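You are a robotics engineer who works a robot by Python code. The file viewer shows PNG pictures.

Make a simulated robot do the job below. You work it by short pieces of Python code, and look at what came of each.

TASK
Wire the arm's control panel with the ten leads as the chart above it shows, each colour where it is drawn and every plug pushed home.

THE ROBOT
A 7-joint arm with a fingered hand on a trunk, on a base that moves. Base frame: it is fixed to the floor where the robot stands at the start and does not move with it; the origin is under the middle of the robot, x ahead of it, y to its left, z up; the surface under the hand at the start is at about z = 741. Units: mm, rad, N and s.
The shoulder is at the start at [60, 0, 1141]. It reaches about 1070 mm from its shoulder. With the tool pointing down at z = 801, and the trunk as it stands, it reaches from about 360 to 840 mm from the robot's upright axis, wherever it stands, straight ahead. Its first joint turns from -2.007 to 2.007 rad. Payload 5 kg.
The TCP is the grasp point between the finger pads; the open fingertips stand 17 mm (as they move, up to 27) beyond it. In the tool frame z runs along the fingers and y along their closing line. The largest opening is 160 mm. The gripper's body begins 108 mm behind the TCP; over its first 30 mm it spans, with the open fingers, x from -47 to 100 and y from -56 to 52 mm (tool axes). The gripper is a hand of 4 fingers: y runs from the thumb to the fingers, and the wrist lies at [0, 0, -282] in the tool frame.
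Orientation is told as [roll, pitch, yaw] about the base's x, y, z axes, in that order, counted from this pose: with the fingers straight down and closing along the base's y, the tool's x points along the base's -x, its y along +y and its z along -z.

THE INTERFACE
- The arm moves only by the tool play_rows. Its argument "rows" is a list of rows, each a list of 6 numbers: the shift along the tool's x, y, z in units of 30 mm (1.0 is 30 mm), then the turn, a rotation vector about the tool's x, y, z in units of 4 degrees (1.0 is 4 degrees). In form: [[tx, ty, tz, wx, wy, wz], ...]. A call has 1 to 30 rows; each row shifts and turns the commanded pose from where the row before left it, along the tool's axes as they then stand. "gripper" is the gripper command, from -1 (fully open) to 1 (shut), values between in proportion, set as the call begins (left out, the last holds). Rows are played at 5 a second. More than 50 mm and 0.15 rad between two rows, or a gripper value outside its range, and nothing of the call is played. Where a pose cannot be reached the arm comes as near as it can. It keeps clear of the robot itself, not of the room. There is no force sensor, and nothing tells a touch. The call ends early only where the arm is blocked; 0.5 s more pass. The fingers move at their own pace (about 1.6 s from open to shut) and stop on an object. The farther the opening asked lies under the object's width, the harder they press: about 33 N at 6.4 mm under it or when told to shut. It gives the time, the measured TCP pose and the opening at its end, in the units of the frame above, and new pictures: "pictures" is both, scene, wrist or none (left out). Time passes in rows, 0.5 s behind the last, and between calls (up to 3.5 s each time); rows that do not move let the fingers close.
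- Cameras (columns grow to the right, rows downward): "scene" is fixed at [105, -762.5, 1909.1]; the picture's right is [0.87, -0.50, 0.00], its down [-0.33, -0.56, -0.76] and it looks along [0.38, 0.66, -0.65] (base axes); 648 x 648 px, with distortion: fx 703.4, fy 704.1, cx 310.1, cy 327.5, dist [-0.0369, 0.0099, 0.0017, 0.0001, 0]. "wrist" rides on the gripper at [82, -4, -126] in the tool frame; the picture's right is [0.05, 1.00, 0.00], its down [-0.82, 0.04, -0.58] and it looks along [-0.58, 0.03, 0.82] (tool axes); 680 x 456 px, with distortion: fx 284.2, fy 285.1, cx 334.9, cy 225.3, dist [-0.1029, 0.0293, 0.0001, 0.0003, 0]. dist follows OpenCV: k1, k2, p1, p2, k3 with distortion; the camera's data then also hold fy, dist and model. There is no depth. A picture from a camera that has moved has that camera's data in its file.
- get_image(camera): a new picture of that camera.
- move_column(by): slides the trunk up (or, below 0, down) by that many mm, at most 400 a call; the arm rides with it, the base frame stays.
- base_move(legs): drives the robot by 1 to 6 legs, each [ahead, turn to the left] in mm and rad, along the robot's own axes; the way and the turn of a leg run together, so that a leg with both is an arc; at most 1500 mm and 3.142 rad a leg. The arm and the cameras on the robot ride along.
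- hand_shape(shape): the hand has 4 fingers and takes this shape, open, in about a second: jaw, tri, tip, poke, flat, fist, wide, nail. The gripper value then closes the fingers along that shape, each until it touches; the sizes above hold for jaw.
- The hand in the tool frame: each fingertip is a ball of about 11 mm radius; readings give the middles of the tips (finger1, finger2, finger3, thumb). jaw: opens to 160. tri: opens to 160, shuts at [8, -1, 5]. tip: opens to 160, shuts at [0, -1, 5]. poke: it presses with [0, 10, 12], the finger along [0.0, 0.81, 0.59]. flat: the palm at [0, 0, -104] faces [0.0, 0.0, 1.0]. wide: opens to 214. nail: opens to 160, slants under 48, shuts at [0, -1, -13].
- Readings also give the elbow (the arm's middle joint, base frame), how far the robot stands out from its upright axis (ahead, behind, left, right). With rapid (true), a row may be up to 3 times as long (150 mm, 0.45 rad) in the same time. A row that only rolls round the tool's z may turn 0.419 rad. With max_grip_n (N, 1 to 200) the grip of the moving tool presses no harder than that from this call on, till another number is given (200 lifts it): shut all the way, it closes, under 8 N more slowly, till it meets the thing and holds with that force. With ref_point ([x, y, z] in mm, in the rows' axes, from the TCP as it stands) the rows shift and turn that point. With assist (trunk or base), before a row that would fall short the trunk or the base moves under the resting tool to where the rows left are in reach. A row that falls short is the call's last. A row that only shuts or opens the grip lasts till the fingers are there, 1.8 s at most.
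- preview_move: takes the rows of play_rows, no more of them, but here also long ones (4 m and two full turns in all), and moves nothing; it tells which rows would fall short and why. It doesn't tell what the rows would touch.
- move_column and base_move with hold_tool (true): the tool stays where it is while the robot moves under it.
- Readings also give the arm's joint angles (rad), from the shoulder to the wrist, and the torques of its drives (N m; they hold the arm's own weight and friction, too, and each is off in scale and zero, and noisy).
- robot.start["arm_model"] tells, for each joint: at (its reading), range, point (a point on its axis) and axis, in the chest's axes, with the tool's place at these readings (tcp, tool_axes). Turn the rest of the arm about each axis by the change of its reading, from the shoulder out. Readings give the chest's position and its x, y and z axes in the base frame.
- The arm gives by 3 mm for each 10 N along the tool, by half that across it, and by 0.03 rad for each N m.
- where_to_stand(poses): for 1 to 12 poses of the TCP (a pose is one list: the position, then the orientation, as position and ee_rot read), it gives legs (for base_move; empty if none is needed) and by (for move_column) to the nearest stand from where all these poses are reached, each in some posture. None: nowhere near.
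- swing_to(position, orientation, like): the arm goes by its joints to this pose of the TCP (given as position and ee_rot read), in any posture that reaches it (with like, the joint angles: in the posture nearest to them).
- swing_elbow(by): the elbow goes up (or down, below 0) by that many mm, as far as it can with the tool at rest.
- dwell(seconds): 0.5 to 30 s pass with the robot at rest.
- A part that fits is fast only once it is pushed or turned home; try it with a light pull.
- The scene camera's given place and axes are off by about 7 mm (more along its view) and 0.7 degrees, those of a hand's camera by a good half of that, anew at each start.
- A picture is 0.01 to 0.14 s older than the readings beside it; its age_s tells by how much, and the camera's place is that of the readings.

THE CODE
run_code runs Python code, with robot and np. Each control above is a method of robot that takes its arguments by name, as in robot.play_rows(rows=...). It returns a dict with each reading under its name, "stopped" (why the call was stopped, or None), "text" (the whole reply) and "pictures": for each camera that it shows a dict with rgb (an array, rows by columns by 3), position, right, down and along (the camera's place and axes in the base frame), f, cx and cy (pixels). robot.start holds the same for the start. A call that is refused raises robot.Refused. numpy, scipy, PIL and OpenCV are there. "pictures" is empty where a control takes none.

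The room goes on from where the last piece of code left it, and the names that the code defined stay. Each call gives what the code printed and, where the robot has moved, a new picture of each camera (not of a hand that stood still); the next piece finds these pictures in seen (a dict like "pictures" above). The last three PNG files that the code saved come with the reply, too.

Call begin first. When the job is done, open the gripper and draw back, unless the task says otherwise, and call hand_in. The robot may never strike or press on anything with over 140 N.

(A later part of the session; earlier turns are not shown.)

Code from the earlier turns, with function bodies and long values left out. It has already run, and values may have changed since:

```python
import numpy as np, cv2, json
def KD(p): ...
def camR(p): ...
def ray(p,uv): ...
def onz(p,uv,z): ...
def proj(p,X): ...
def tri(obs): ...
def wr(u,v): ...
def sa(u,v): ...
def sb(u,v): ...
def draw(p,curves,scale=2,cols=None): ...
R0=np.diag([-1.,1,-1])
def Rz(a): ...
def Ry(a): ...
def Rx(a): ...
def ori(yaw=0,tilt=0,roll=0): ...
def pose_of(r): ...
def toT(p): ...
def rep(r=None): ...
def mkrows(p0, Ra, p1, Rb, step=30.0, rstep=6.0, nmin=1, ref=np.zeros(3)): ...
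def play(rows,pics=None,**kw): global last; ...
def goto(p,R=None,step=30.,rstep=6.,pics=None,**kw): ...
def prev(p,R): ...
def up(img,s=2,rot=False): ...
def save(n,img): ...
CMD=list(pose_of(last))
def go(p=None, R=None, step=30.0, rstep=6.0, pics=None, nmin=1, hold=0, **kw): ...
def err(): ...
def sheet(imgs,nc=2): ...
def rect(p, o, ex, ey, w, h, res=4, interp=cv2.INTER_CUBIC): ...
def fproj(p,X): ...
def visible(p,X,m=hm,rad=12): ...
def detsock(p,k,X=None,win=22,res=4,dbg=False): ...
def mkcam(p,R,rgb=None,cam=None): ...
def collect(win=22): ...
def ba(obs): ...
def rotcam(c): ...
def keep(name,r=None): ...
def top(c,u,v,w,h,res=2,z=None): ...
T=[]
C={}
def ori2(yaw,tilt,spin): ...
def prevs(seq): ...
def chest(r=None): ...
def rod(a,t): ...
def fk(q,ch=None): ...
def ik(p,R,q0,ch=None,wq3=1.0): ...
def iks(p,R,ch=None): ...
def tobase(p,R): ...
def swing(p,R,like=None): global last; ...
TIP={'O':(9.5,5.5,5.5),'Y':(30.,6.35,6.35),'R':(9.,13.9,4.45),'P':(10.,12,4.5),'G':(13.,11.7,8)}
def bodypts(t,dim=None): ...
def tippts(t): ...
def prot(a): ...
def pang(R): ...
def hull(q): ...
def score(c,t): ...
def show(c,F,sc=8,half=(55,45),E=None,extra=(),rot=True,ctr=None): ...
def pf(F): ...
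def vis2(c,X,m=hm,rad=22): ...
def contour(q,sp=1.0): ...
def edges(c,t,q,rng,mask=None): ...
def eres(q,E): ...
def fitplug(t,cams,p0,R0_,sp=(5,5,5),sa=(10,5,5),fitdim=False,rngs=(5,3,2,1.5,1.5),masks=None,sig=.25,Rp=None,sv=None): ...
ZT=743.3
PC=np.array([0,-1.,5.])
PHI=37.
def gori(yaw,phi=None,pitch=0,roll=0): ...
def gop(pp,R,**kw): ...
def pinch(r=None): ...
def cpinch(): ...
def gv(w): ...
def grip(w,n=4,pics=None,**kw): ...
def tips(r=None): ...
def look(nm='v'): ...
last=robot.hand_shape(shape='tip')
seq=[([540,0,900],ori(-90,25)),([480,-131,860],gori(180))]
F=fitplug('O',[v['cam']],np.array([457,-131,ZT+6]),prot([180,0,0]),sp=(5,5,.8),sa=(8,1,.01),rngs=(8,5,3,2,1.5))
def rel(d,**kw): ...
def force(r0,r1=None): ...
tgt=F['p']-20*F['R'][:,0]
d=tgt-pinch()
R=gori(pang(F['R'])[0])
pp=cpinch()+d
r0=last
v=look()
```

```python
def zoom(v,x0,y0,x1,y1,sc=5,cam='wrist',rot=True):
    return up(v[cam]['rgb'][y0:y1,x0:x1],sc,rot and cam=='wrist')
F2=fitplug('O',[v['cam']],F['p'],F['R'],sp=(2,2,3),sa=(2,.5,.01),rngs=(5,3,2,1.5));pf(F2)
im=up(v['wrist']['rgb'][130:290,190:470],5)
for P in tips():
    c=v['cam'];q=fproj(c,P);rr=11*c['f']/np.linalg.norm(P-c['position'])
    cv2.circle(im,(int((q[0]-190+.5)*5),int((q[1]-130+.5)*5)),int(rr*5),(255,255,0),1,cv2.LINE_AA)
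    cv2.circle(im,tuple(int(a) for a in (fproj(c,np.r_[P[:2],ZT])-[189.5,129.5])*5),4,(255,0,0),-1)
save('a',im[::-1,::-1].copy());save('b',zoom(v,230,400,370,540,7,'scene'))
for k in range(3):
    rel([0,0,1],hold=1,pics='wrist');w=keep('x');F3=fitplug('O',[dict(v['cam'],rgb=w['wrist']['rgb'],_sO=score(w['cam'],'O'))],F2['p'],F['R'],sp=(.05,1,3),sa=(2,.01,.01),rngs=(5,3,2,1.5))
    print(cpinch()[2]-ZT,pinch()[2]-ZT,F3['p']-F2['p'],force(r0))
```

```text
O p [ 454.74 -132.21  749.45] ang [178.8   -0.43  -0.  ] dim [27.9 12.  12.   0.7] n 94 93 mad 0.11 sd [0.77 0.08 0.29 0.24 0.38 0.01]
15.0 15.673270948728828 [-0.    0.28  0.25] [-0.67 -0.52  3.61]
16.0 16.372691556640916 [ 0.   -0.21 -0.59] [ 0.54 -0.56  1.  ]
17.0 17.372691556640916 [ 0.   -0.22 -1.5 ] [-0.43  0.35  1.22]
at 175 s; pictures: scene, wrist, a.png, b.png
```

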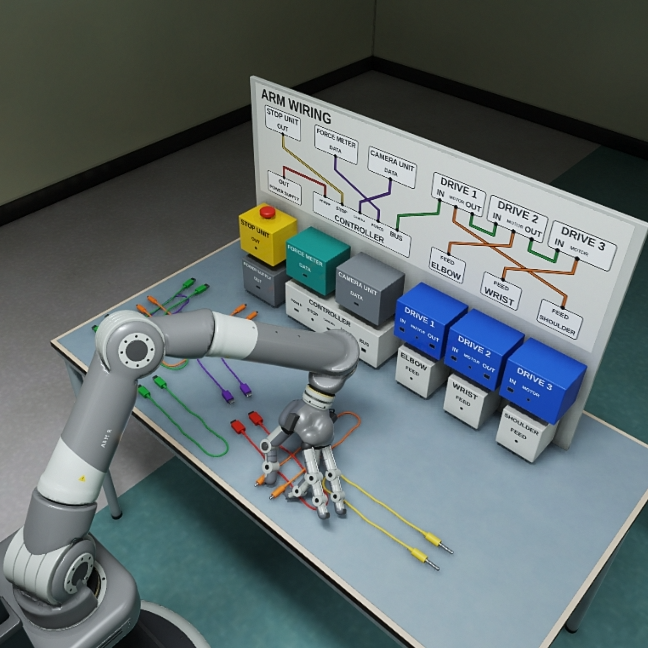

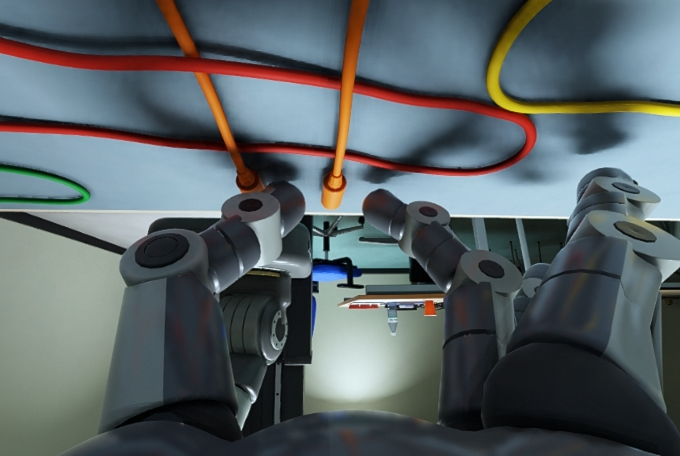

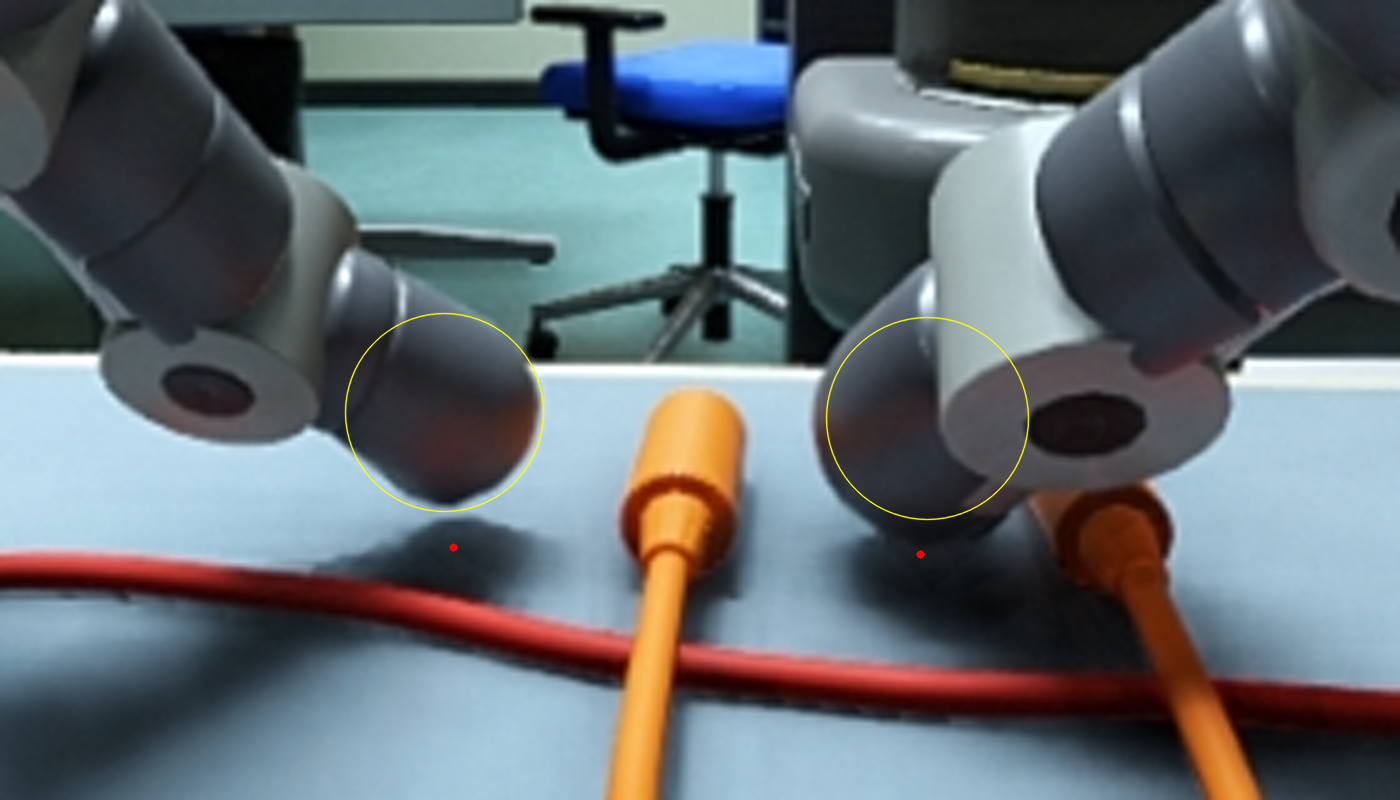

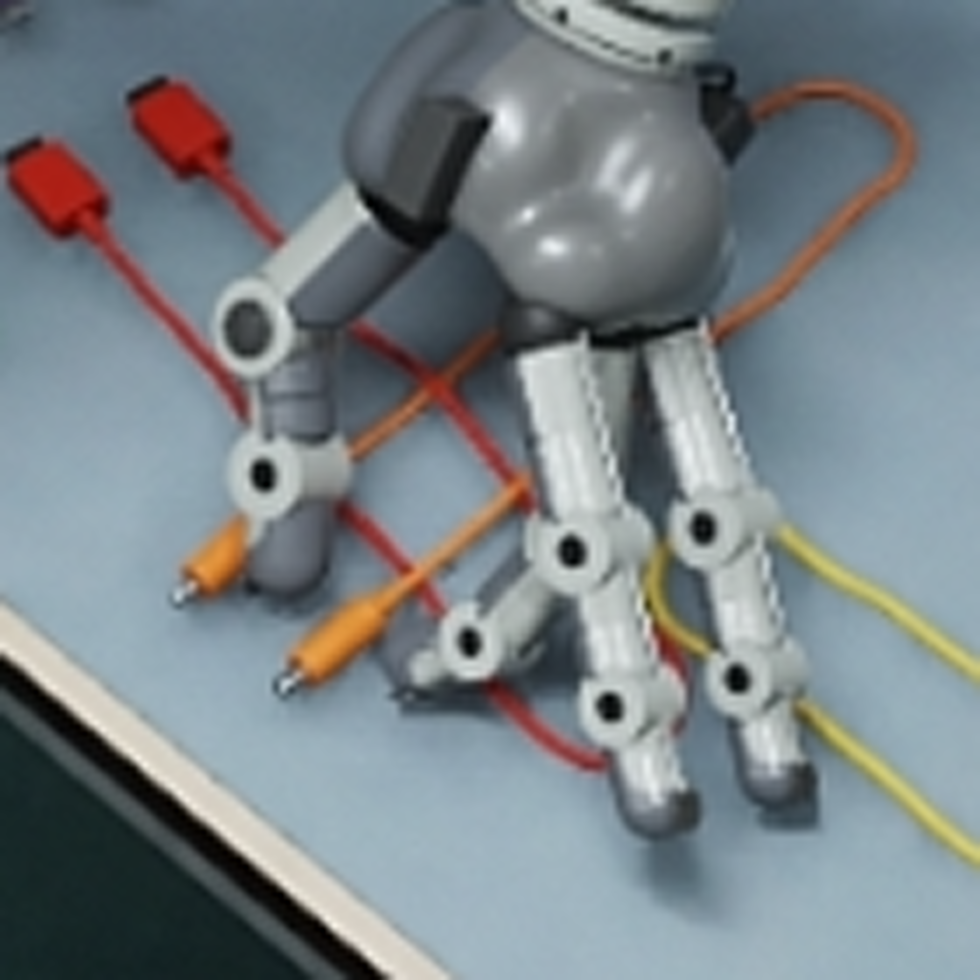

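```python
rel([0,0,-1.7]);grip(20,3,pics='wrist');a=keep('x');print(last['opening'],last['fingertips'],pinch()[2]-ZT,force(r0))
grip(None,8,pics='wrist',max_grip_n=12);b=keep('x');print(last['opening'],last['fingertips'],pinch()[2]-ZT,force(r0))
rel([0,0,20],step=4,pics='wrist',hold=2);c=keep('x');print(last['opening'],last['fingertips'],pinch()[2]-ZT,force(r0))
save('a',np.vstack([zoom(w,230,150,450,250,5) for w in (a,b,c)]))
```

```text
19.3 [[29.3, 124.3, -14.7], [0.6, 21.1, 5.5], [-29.0, 125.3, -14.2], [0.5, -22.5, 4.0]] 16.272691556640893 [-0.14 -1.39  2.54]
0.6 [[30.0, 112.0, -5.2], [-0.4, 8.9, 6.0], [-30.0, 113.3, -5.0], [0.2, -13.9, 4.5]] 16.57516119669083 [-1.5   0.02  3.83]
0.1 [[30.1, 96.5, 4.4], [0.5, 5.6, 4.4], [-30.2, 96.0, 3.9], [0.8, -11.0, 2.9]] 34.466038268892476 [-1.44  0.61  2.29]
at 182 s; pictures: scene, wrist, a.png
```

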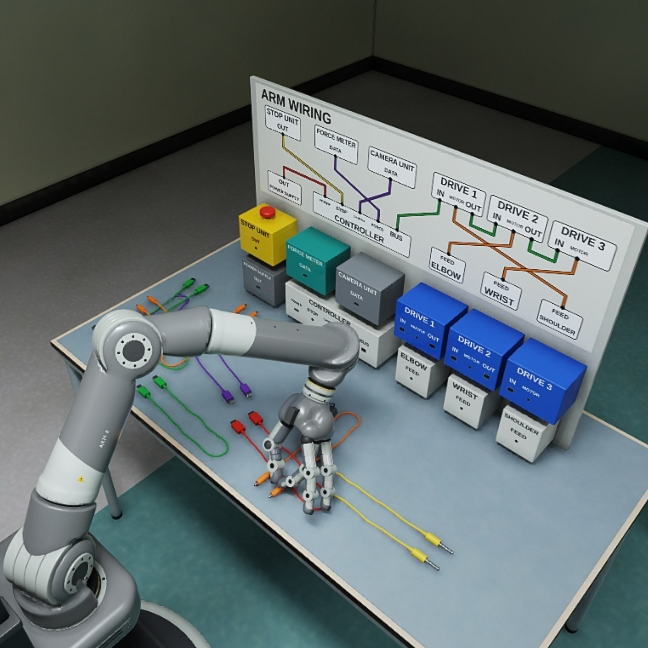

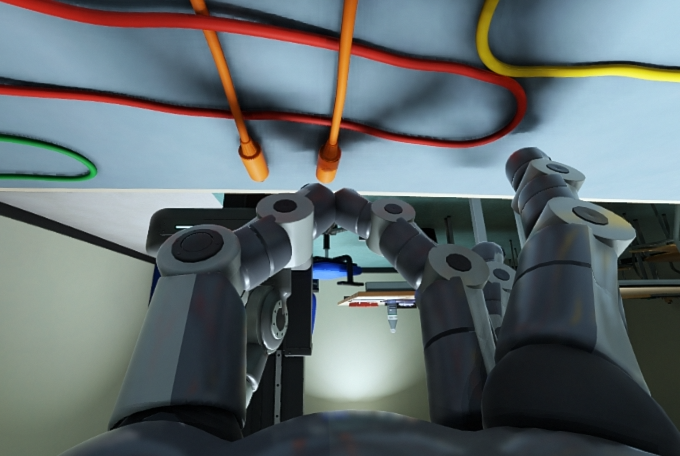

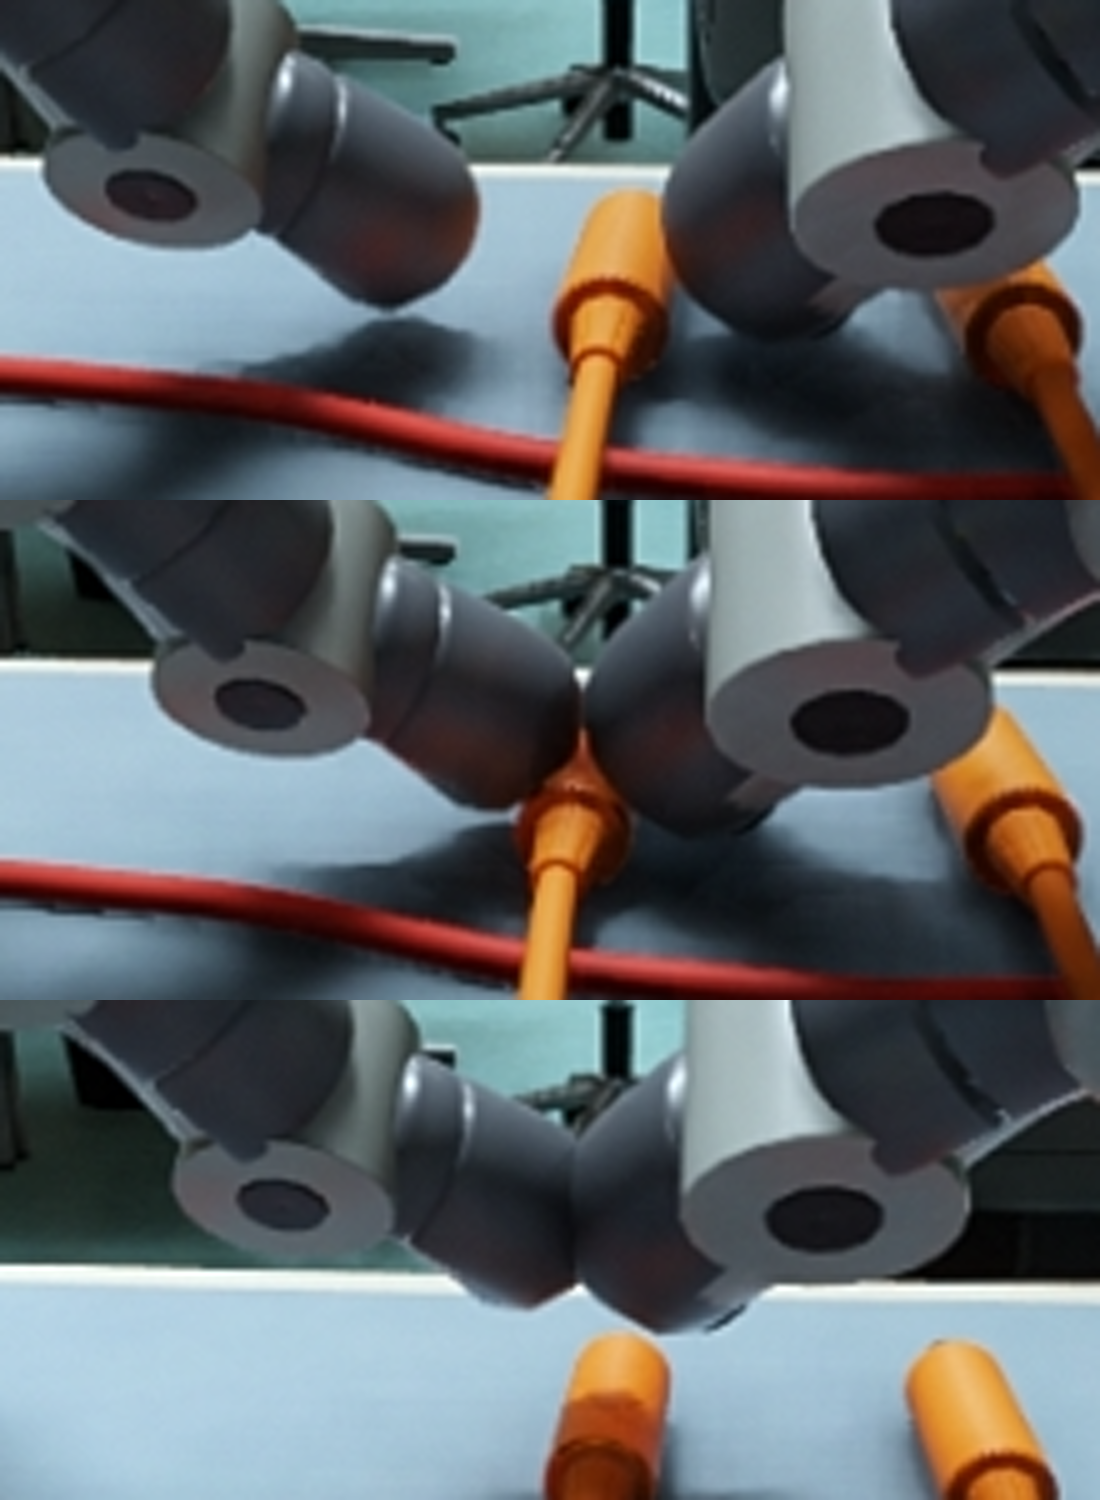

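```python
rel([0,0,100])
print(last['fingertips'])
for sh in ('tip','nail'):
    last=robot.hand_shape(shape=sh)
    for w in (60,40,30,20,12,6,2,0,0,20):
        grip(w,8,max_grip_n=200)
        print(sh,w,last['opening'],last['fingertips'])
```

```text
[[30.2, 95.2, 4.2], [0.5, 5.6, 4.4], [-30.0, 95.7, 5.1], [0.8, -11.0, 2.9]]
tip 60 60.6 [[29.7, 125.3, -15.0], [0.1, 39.3, 6.7], [-30.7, 125.5, -14.5], [0.2, -43.2, 4.3]]
tip 40 38.4 [[30.5, 123.9, -14.9], [0.9, 29.8, 5.9], [-30.2, 124.5, -15.3], [0.3, -31.4, 3.5]]
tip 30 29.4 [[29.9, 125.3, -15.5], [-0.4, 25.2, 6.1], [-30.2, 124.5, -15.3], [0.2, -27.2, 3.9]]
tip 20 18.3 [[30.0, 123.6, -13.1], [-0.8, 20.8, 7.7], [-30.4, 124.5, -15.0], [-0.5, -22.6, 4.4]]
tip 12 12.5 [[30.4, 123.7, -14.6], [-0.2, 16.0, 6.2], [-30.3, 123.4, -14.2], [0.3, -19.0, 3.8]]
tip 6 5.5 [[29.6, 124.5, -15.6], [-0.1, 13.7, 6.6], [-30.1, 125.8, -15.0], [0.2, -14.8, 3.9]]
tip 2 0.3 [[30.0, 95.7, 3.8], [0.3, 7.6, 5.2], [-30.3, 94.1, 4.0], [0.0, -8.6, 3.5]]
tip 0 0.3 [[30.2, 94.4, 5.7], [0.3, 7.6, 5.2], [-30.3, 94.1, 4.0], [0.0, -8.6, 3.5]]
tip 0 0.3 [[30.2, 94.4, 5.7], [0.3, 7.6, 5.2], [-30.3, 94.1, 4.0], [0.0, -8.6, 3.5]]
tip 20 19.6 [[30.1, 123.7, -14.2], [0.0, 19.9, 5.9], [-29.9, 123.8, -14.6], [-0.2, -22.5, 4.5]]
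nail 60 59.9 [[30.4, 121.9, -11.5], [-0.4, 40.0, -2.8], [-30.5, 125.1, -15.2], [0.2, -42.9, -5.0]]
nail 40 39.4 [[30.3, 125.8, -15.0], [0.7, 31.2, -12.2], [-30.5, 125.1, -15.2], [-0.2, -32.3, -14.5]]
nail 30 29.6 [[30.3, 125.8, -15.0], [-0.4, 25.3, -11.8], [-29.9, 123.1, -12.5], [0.0, -28.2, -13.4]]
nail 20 20.3 [[30.3, 125.8, -15.0], [0.3, 19.5, -12.3], [-29.4, 124.7, -15.5], [-0.5, -23.2, -13.2]]
nail 12 10.9 [[30.3, 125.8, -15.0], [0.4, 15.4, -11.8], [-30.1, 124.4, -14.8], [0.2, -18.8, -14.3]]
nail 6 6.2 [[30.5, 120.9, -12.1], [0.1, 13.3, -11.4], [-30.1, 125.1, -15.2], [-0.2, -15.8, -14.5]]
nail 2 0.0 [[30.3, 102.2, 2.8], [0.1, 5.9, -12.5], [-30.1, 95.2, 4.4], [-0.8, -9.9, -14.8]]
nail 0 0.0 [[29.2, 104.9, -0.2], [0.5, 7.7, -13.1], [-29.6, 94.6, 4.5], [0.0, -8.2, -14.8]]
nail 0 0.0 [[29.2, 104.9, -0.2], [0.5, 7.7, -13.1], [-29.6, 94.6, 4.5], [0.0, -8.2, -14.8]]
nail 20 18.6 [[29.3, 123.5, -13.7], [-0.1, 20.0, -12.3], [-30.5, 124.9, -14.5], [-0.1, -22.9, -14.0]]
at 235 s; pictures: scene, wrist
```

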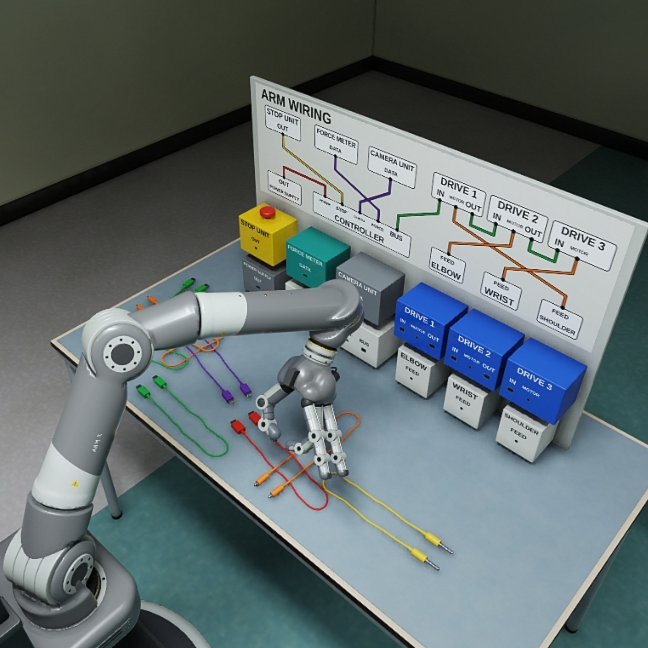

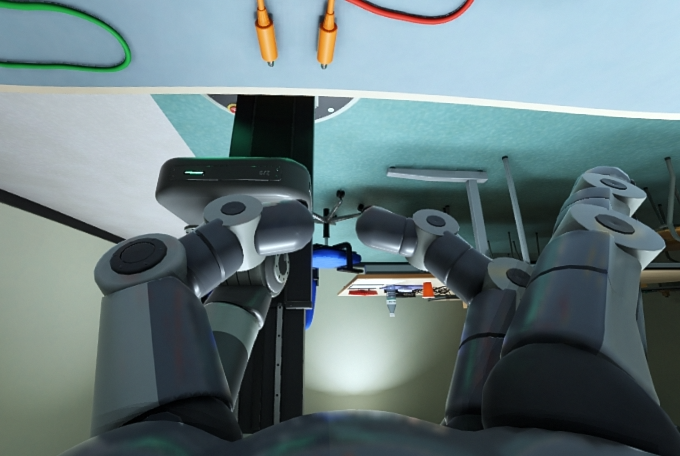

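```python
last=robot.hand_shape(shape='tip');grip(14,6)
go([560,-60,900],ori(-90,25));go([700,30,860],ori(0,25))
def probe(z0,zmin=6,verbose=False):
    pp=cpinch();pp[2]=ZT+z0;gop(pp,CMD[1],step=8);rel([0,0,-1],hold=1);r0=last;m0=pinch()[2]-cpinch()[2];h=[]
    while cpinch()[2]-ZT>zmin:
        rel([0,0,-1],hold=0);f=force(r0);lag=pinch()[2]-cpinch()[2]-m0;h.append((cpinch()[2]-ZT,pinch()[2]-ZT,f[2]))
        if verbose: print(np.array(h[-1]),f)
        if f[2]>3.2: break
    return np.array(h),r0
ims=[]
for phi,roll in [(0,0),(0,-4),(20,0),(20,-4),(20,-7),(30,0),(30,-3)]:
    gop([740,40,ZT+35],gori(0,phi,roll=roll))
    h,r0=probe(23)
    print(phi,roll,h[-4:].round(1).tolist(),'tips',tips()[:,2]-ZT)
    v=look();ims.append(zoom(v,230,150,450,250,3))
    rel([0,0,15])
save('a',sheet(ims))
```

```text
0 0 [[15.0, 14.7, 0.0], [14.0, 14.1, 0.1], [13.0, 14.0, 2.2], [12.0, 13.9, 3.5]] tips [38.77 14.39 39.56 13.66]
0 -4 [[13.0, 13.1, -0.7], [12.0, 13.0, 1.4], [11.0, 13.0, 1.5], [10.0, 12.8, 3.3]] tips [29.14 12.11 30.05 13.92]
20 0 [[14.0, 15.0, 1.1], [13.0, 14.8, 2.7], [12.0, 14.7, 1.8], [11.0, 14.9, 3.6]] tips [27.69 15.1  49.17 14.65]
20 -4 [[12.0, 15.2, -0.6], [11.0, 13.5, 1.5], [10.0, 12.2, 2.1], [9.0, 13.3, 4.4]] tips [20.22 12.19 40.2  15.3 ]
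20 -7 [[12.0, 13.9, -0.5], [11.0, 13.7, 1.8], [10.0, 13.4, 2.8], [9.0, 13.9, 4.2]] tips [14.72 11.63 35.13 16.  ]
30 0 [[13.0, 15.5, -0.1], [12.0, 15.3, 1.6], [11.0, 15.1, 3.1], [10.0, 14.9, 3.7]] tips [23.33 15.09 52.98 14.94]
30 -3 [[12.0, 13.6, 1.9], [11.0, 13.1, 2.8], [10.0, 13.1, 2.9], [9.0, 13.1, 4.8]] tips [15.43 12.31 45.05 14.25]
at 307 s; pictures: scene, wrist, a.png
```

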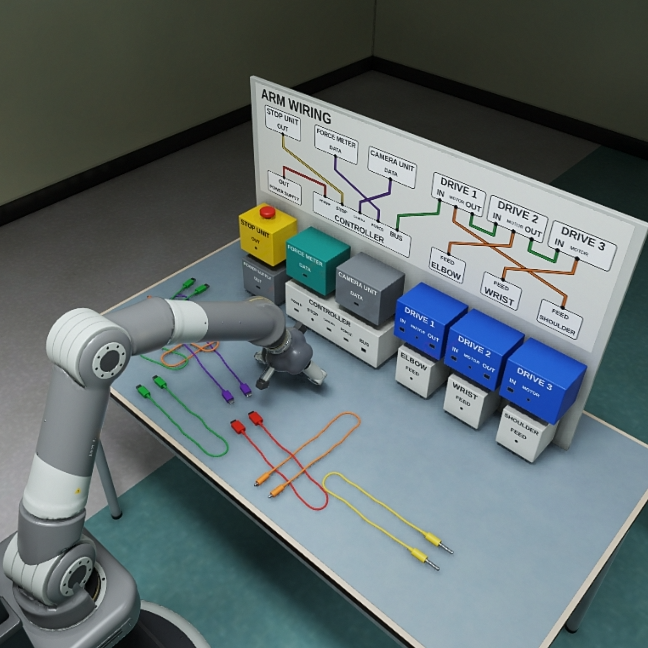

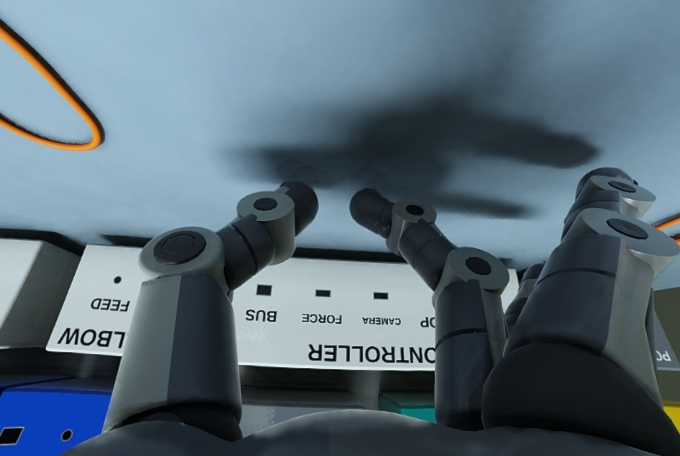

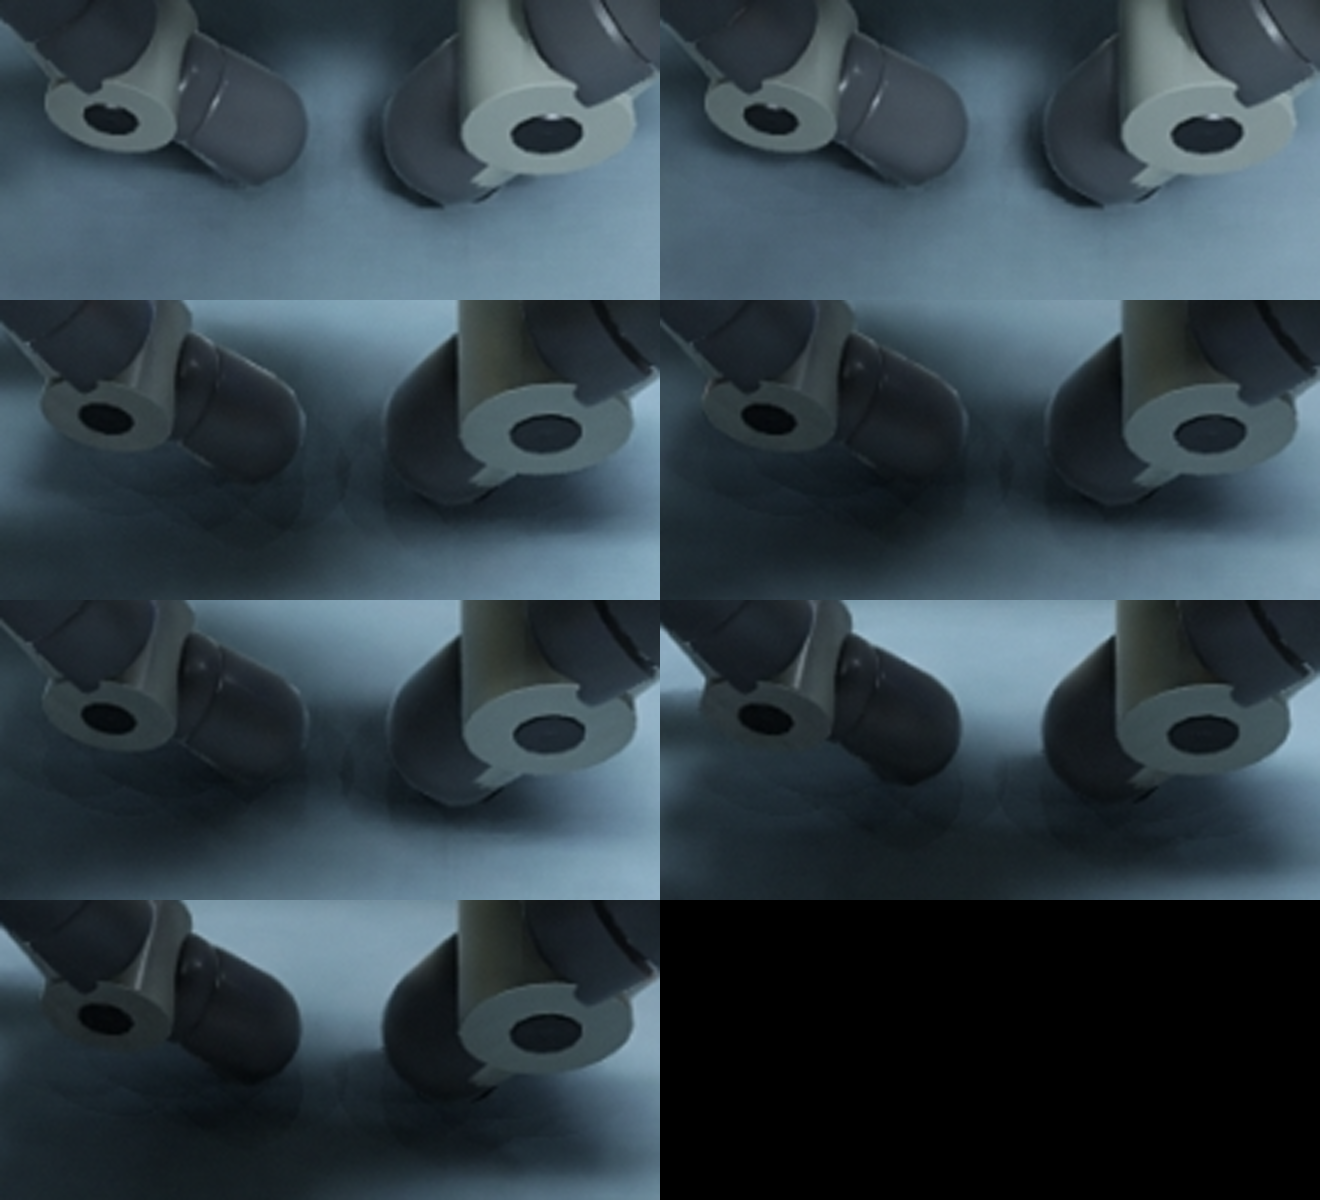

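```python
def sync():
    CMD[0],CMD[1]=pose_of(last)
def syncp():
    CMD[0]=pose_of(last)[0]
rel([0,0,80]);print(*err());syncp()
go([540,0,900],ori(-90,25));go([480,-131,860],gori(180,28,roll=-4),gripper=gv(24))
gop([478,-131,ZT+50],CMD[1],pics='both',hold=2);v=keep('pre');print(*err())
F=fitplug('O',[v['cam']],np.array([456,-131,ZT+6]),prot([180,0,0]),sp=(5,5,.8),sa=(8,1,.01),rngs=(8,5,3,2,1.5));pf(F)
tgt=F['p']-20*F['R'][:,0];d=tgt-pinch();d[2]=0
pp=cpinch()+d;pp[2]=ZT+18;gop(pp,gori(pang(F['R'])[0],28,roll=-4),step=10,hold=1);r0=last;print(pinch()[2]-ZT)
rel([0,0,11.5-(pinch()[2]-ZT)],step=2,hold=1,pics='wrist');a=keep('x');print(last['opening'],pinch()[2]-ZT,force(r0),tips()[:,2]-ZT)
grip(5,8,pics='wrist',max_grip_n=8);b=keep('x');print(last['opening'],last['fingertips'],pinch()[2]-ZT,force(r0))
rel([0,0,20],step=4,pics='wrist',hold=2);c=keep('x');print(last['opening'],last['fingertips'],pinch()[2]-ZT,force(r0))
save('a',np.vstack([zoom(w,230,150,450,250,5) for w in (a,b,c)]))
```

```text
[ 0.74 -0.86  1.57] [ 0.18 -0.01 -0.01]
[ 1.77 -0.11 -1.  ] [ 0.   -0.25  0.22]
O p [ 455.56 -128.7   748.7 ] ang [176.84  -0.29  -0.  ] dim [27.9 12.  12.   0.7] n 100 98 mad 0.17 sd [0.69 0.08 0.5  0.28 0.7  0.01]
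17.60617104689129
24.1 13.299512838584405 [-0.29 -0.68  6.3 ] [14.52 12.   41.88 14.52]
7.2 [[30.3, 115.1, -7.9], [0.5, 11.2, 5.0], [-30.0, 110.6, -4.2], [0.2, -13.6, 2.8]] 13.18692968383732 [-0.04  1.65  6.05]
5.2 [[30.9, 124.1, -15.0], [0.2, 12.4, 5.8], [-30.4, 120.7, -11.0], [0.2, -14.4, 3.6]] 30.503857772514607 [-1.19  0.43  0.68]
at 322 s; pictures: scene, wrist, a.png
```

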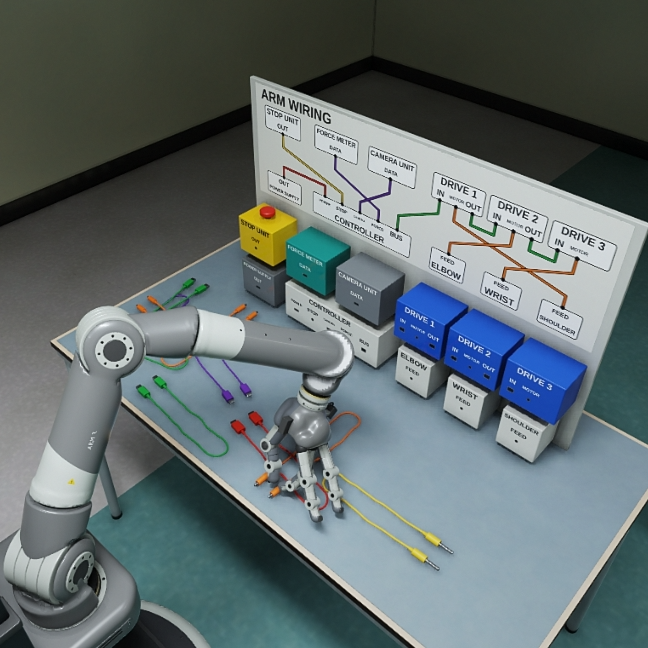

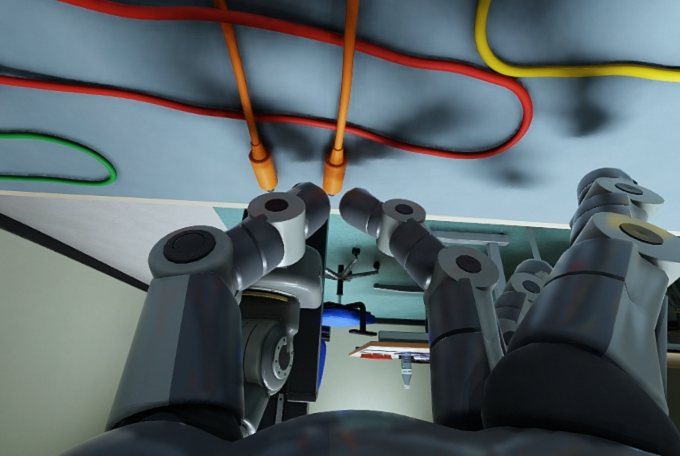

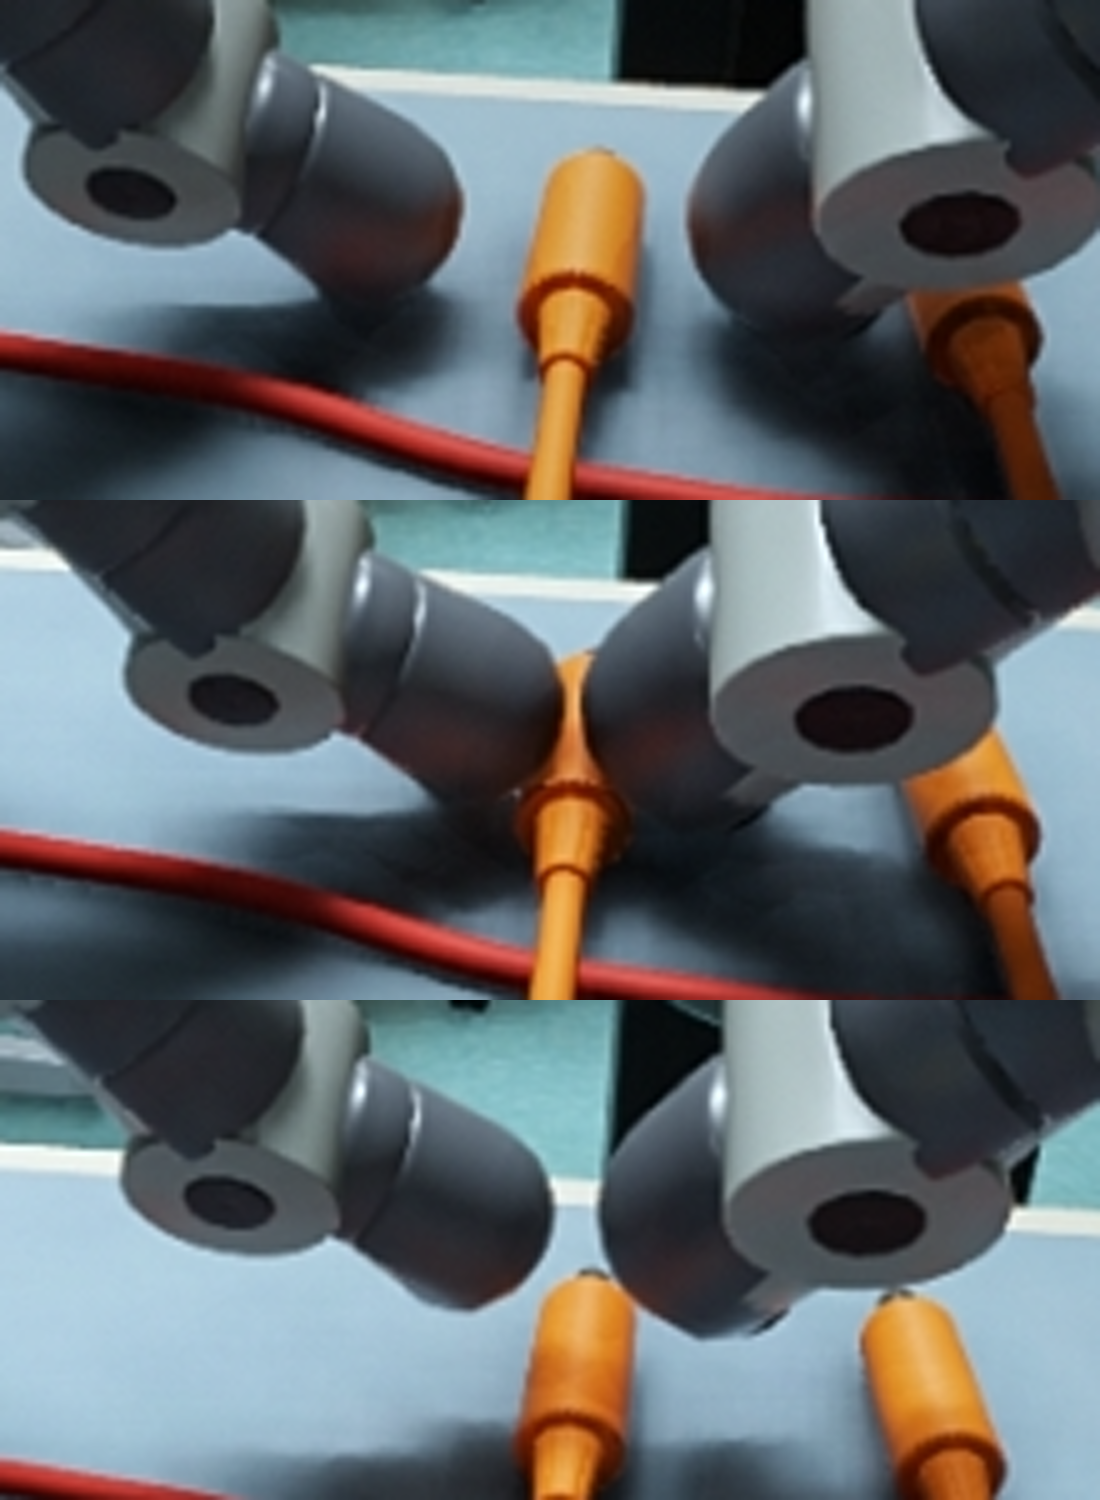

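```python
rel([0,0,60]);syncp()
last=robot.hand_shape(shape='nail')
NC=np.array([0,-1.2,-13.])
def nori(yaw,phi=0,roll=0): return prot([yaw,0,roll])@Ry(-phi)@R0
def gon(pp,R,**kw): return go(np.array(pp,float)-R@NC,R,**kw)
def npinch(r=None):
    p,R=pose_of(r or last);return p+R@NC
def cnp(): return CMD[0]+CMD[1]@NC
grip(24,6,max_grip_n=200)
gon([476,-129,ZT+50],nori(177),pics='both',hold=2);v=keep('pre');print(*err(),last['joint angles'])
F=fitplug('O',[v['cam']],np.array([456,-129,ZT+6]),prot([177,0,0]),sp=(5,5,.8),sa=(8,1,.01),rngs=(8,5,3,2,1.5));pf(F)
tgt=F['p']-19*F['R'][:,0];d=tgt-npinch();d[2]=0
pp=cnp()+d;pp[2]=ZT+22;gon(pp,nori(pang(F['R'])[0]),step=10,hold=1);r0=last;print(npinch()[2]-ZT)
for k in range(10):
    rel([0,0,-1.5]);f=force(r0);print(cnp()[2]-ZT,npinch()[2]-ZT,f,tips()[:,2]-ZT)
    if f[2]>2.5: break
a=look();save('a',zoom(a,200,150,480,290,5));save('b',zoom(a,230,400,370,540,7,'scene'))
```

```text
[ 1.72  0.86 -0.6 ] [ 0.11 -0.06  0.19] [-0.541, 0.145, -0.922, 2.002, -0.204, 1.237, 0.845]
O p [ 456.92 -126.9   749.39] ang [176.59  -0.19   0.  ] dim [27.9 12.  12.   0.7] n 112 112 mad 0.06 sd [0.32 0.08 0.47 0.26 0.89 0.01]
21.401089490391314
20.5 20.600959479019593 [-0.09 -0.   -0.03] [20.76 19.98 23.1  22.12]
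19.0 18.90095947901966 [-0.81  0.24  1.85] [19.06 18.28 21.4  20.42]
17.5 17.30330743159925 [-1.09  0.41  4.71] [17.21 16.64 19.54 18.87]
at 333 s; pictures: scene, wrist, a.png, b.png
```

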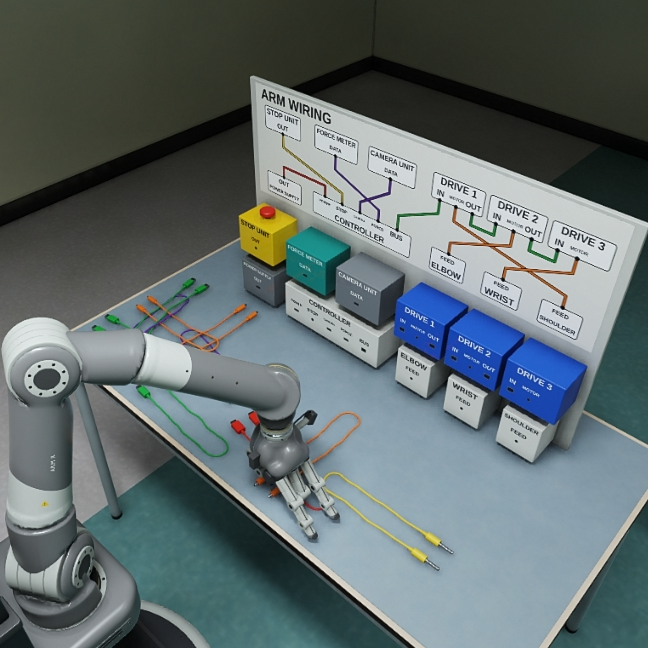

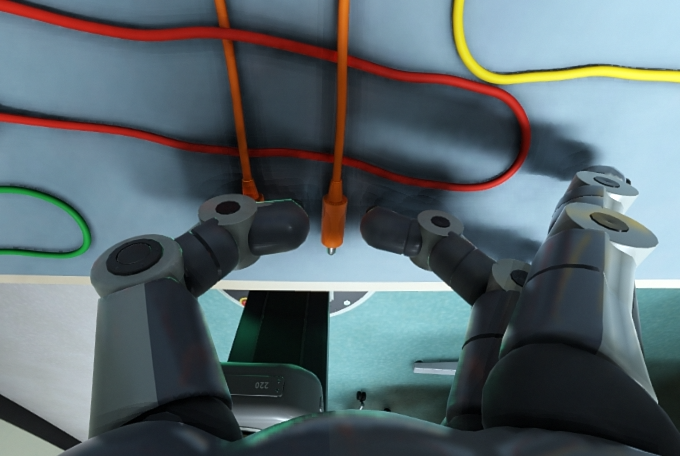

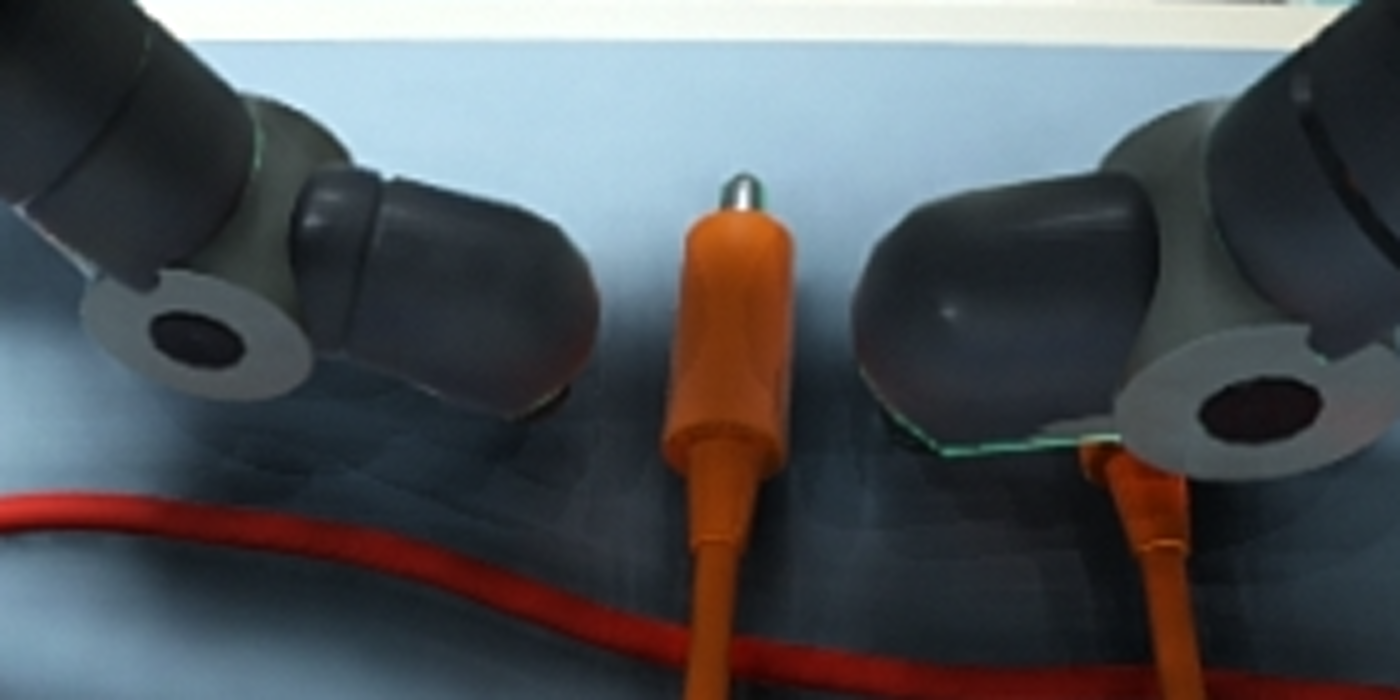

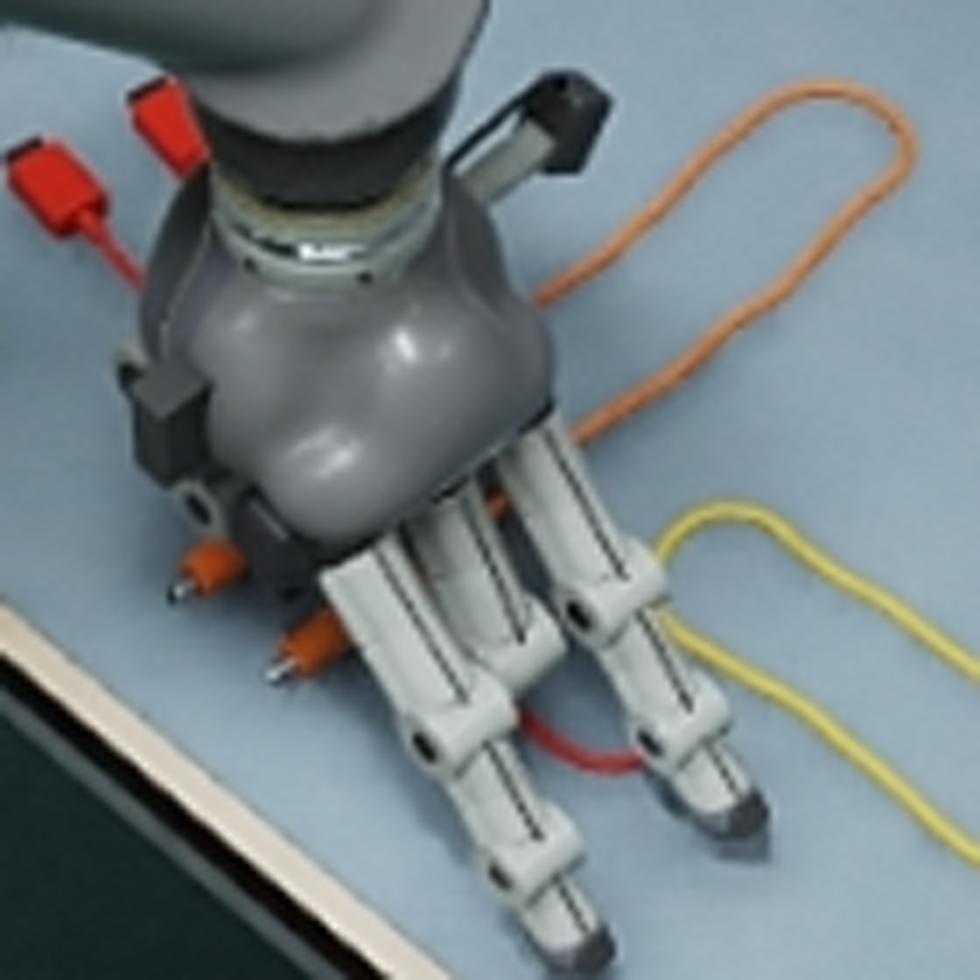

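```python
rel([0,0,30],step=10);syncp()
gon([476,-87,ZT+50],nori(181),pics='both',hold=2);v=keep('pre');print(*err(),last['joint angles'])
F=fitplug('O',[v['cam']],np.array([457,-87,ZT+6]),prot([181,0,0]),sp=(5,5,.8),sa=(8,1,.01),rngs=(8,5,3,2,1.5));pf(F)
tgt=F['p']-19*F['R'][:,0];d=tgt-npinch();d[2]=0
pp=cnp()+d;pp[2]=ZT+22;gon(pp,nori(pang(F['R'])[0]),step=10,hold=1);r0=last;print(npinch()[2]-ZT)
for k in range(10):
    rel([0,0,-1.5]);f=force(r0);print(cnp()[2]-ZT,npinch()[2]-ZT,f,tips()[:,2]-ZT)
    if f[2]>2.5: break
a=look();save('a',zoom(a,200,150,480,290,5))
```

```text
[-1.41 -0.26 -0.9 ] [ 0.18 -0.28 -0.03] [-0.604, 0.094, -0.866, 2.037, -0.251, 1.223, 0.925]
O p [455.44 -87.63 748.92] ang [-179.22   -0.05   -0.  ] dim [27.9 12.  12.   0.7] n 113 113 mad 0.15 sd [0.31 0.08 0.48 0.26 0.9  0.01]
21.70348297875114
20.5 20.70337895071384 [-0.26  0.23  0.25] [20.58 20.04 22.97 22.27]
19.0 20.003378950713795 [-0.18  0.29  0.17] [19.88 19.34 22.27 21.57]
17.5 17.70337895071384 [-0.51  0.08  0.98] [17.58 17.04 19.97 19.27]
16.0 15.501030985220382 [-0.58  0.01  2.66] [15.63 13.98 18.03 17.02]
at 339 s; pictures: scene, wrist, a.png
```

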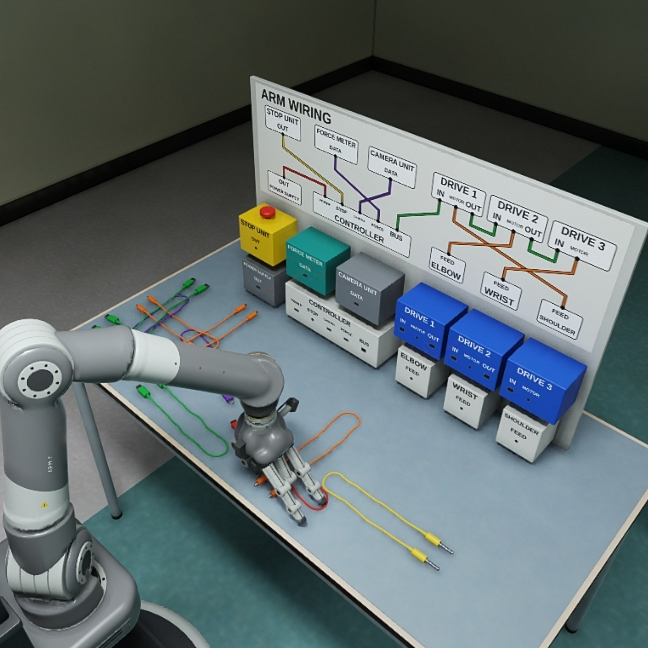

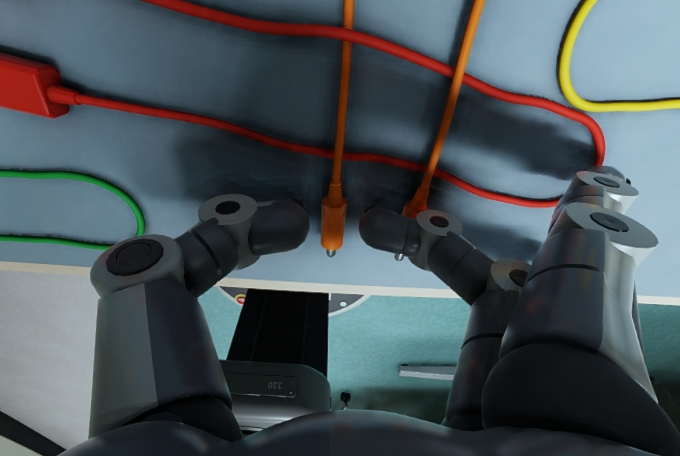

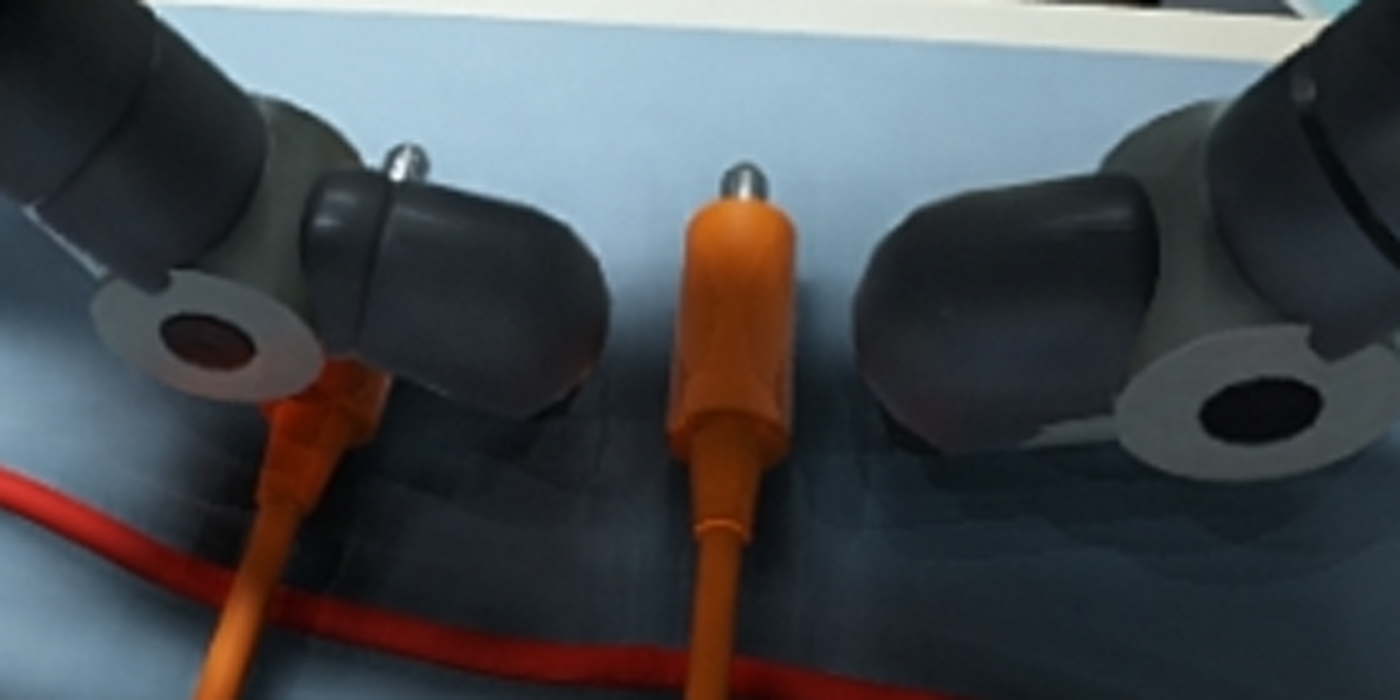

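```python
for k in range(3):
    rel([0,0,-1.5]);f=force(r0);print(cnp()[2]-ZT,npinch()[2]-ZT,f,tips()[:,2]-ZT)
a=look()
grip(None,10,pics='wrist',max_grip_n=5);b=keep('x');print(last['opening'],last['fingertips'],npinch()[2]-ZT,force(r0))
rel([0,0,32],step=4,pics='both',hold=2);c=keep('x');print(last['opening'],last['fingertips'],npinch()[2]-ZT,force(r0))
save('a',np.vstack([zoom(w,230,160,450,270,5) for w in (a,b,c)]))
```

```text
14.5 15.197470021155368 [0.04 0.51 4.42] [15.66 13.75 18.13 16.65]
13.0 15.190963284801569 [1.62 1.12 5.  ] [16.36 13.86 18.67 16.52]
11.5 14.988355428148225 [0.89 1.85 8.75] [16.41 13.7  18.72 16.27]
4.9 [[29.4, 108.3, -1.9], [-0.3, 13.0, -12.3], [-29.9, 108.1, -1.8], [1.1, -15.7, -13.2]] 14.362450914822602 [ 1.1  -3.48  8.17]
4.1 [[30.9, 101.0, 1.6], [-0.3, 13.0, -12.3], [-29.7, 100.9, 1.6], [1.1, -15.7, -13.2]] 43.50108949039122 [-2.52  0.19  2.44]
at 347 s; pictures: scene, wrist, a.png
```

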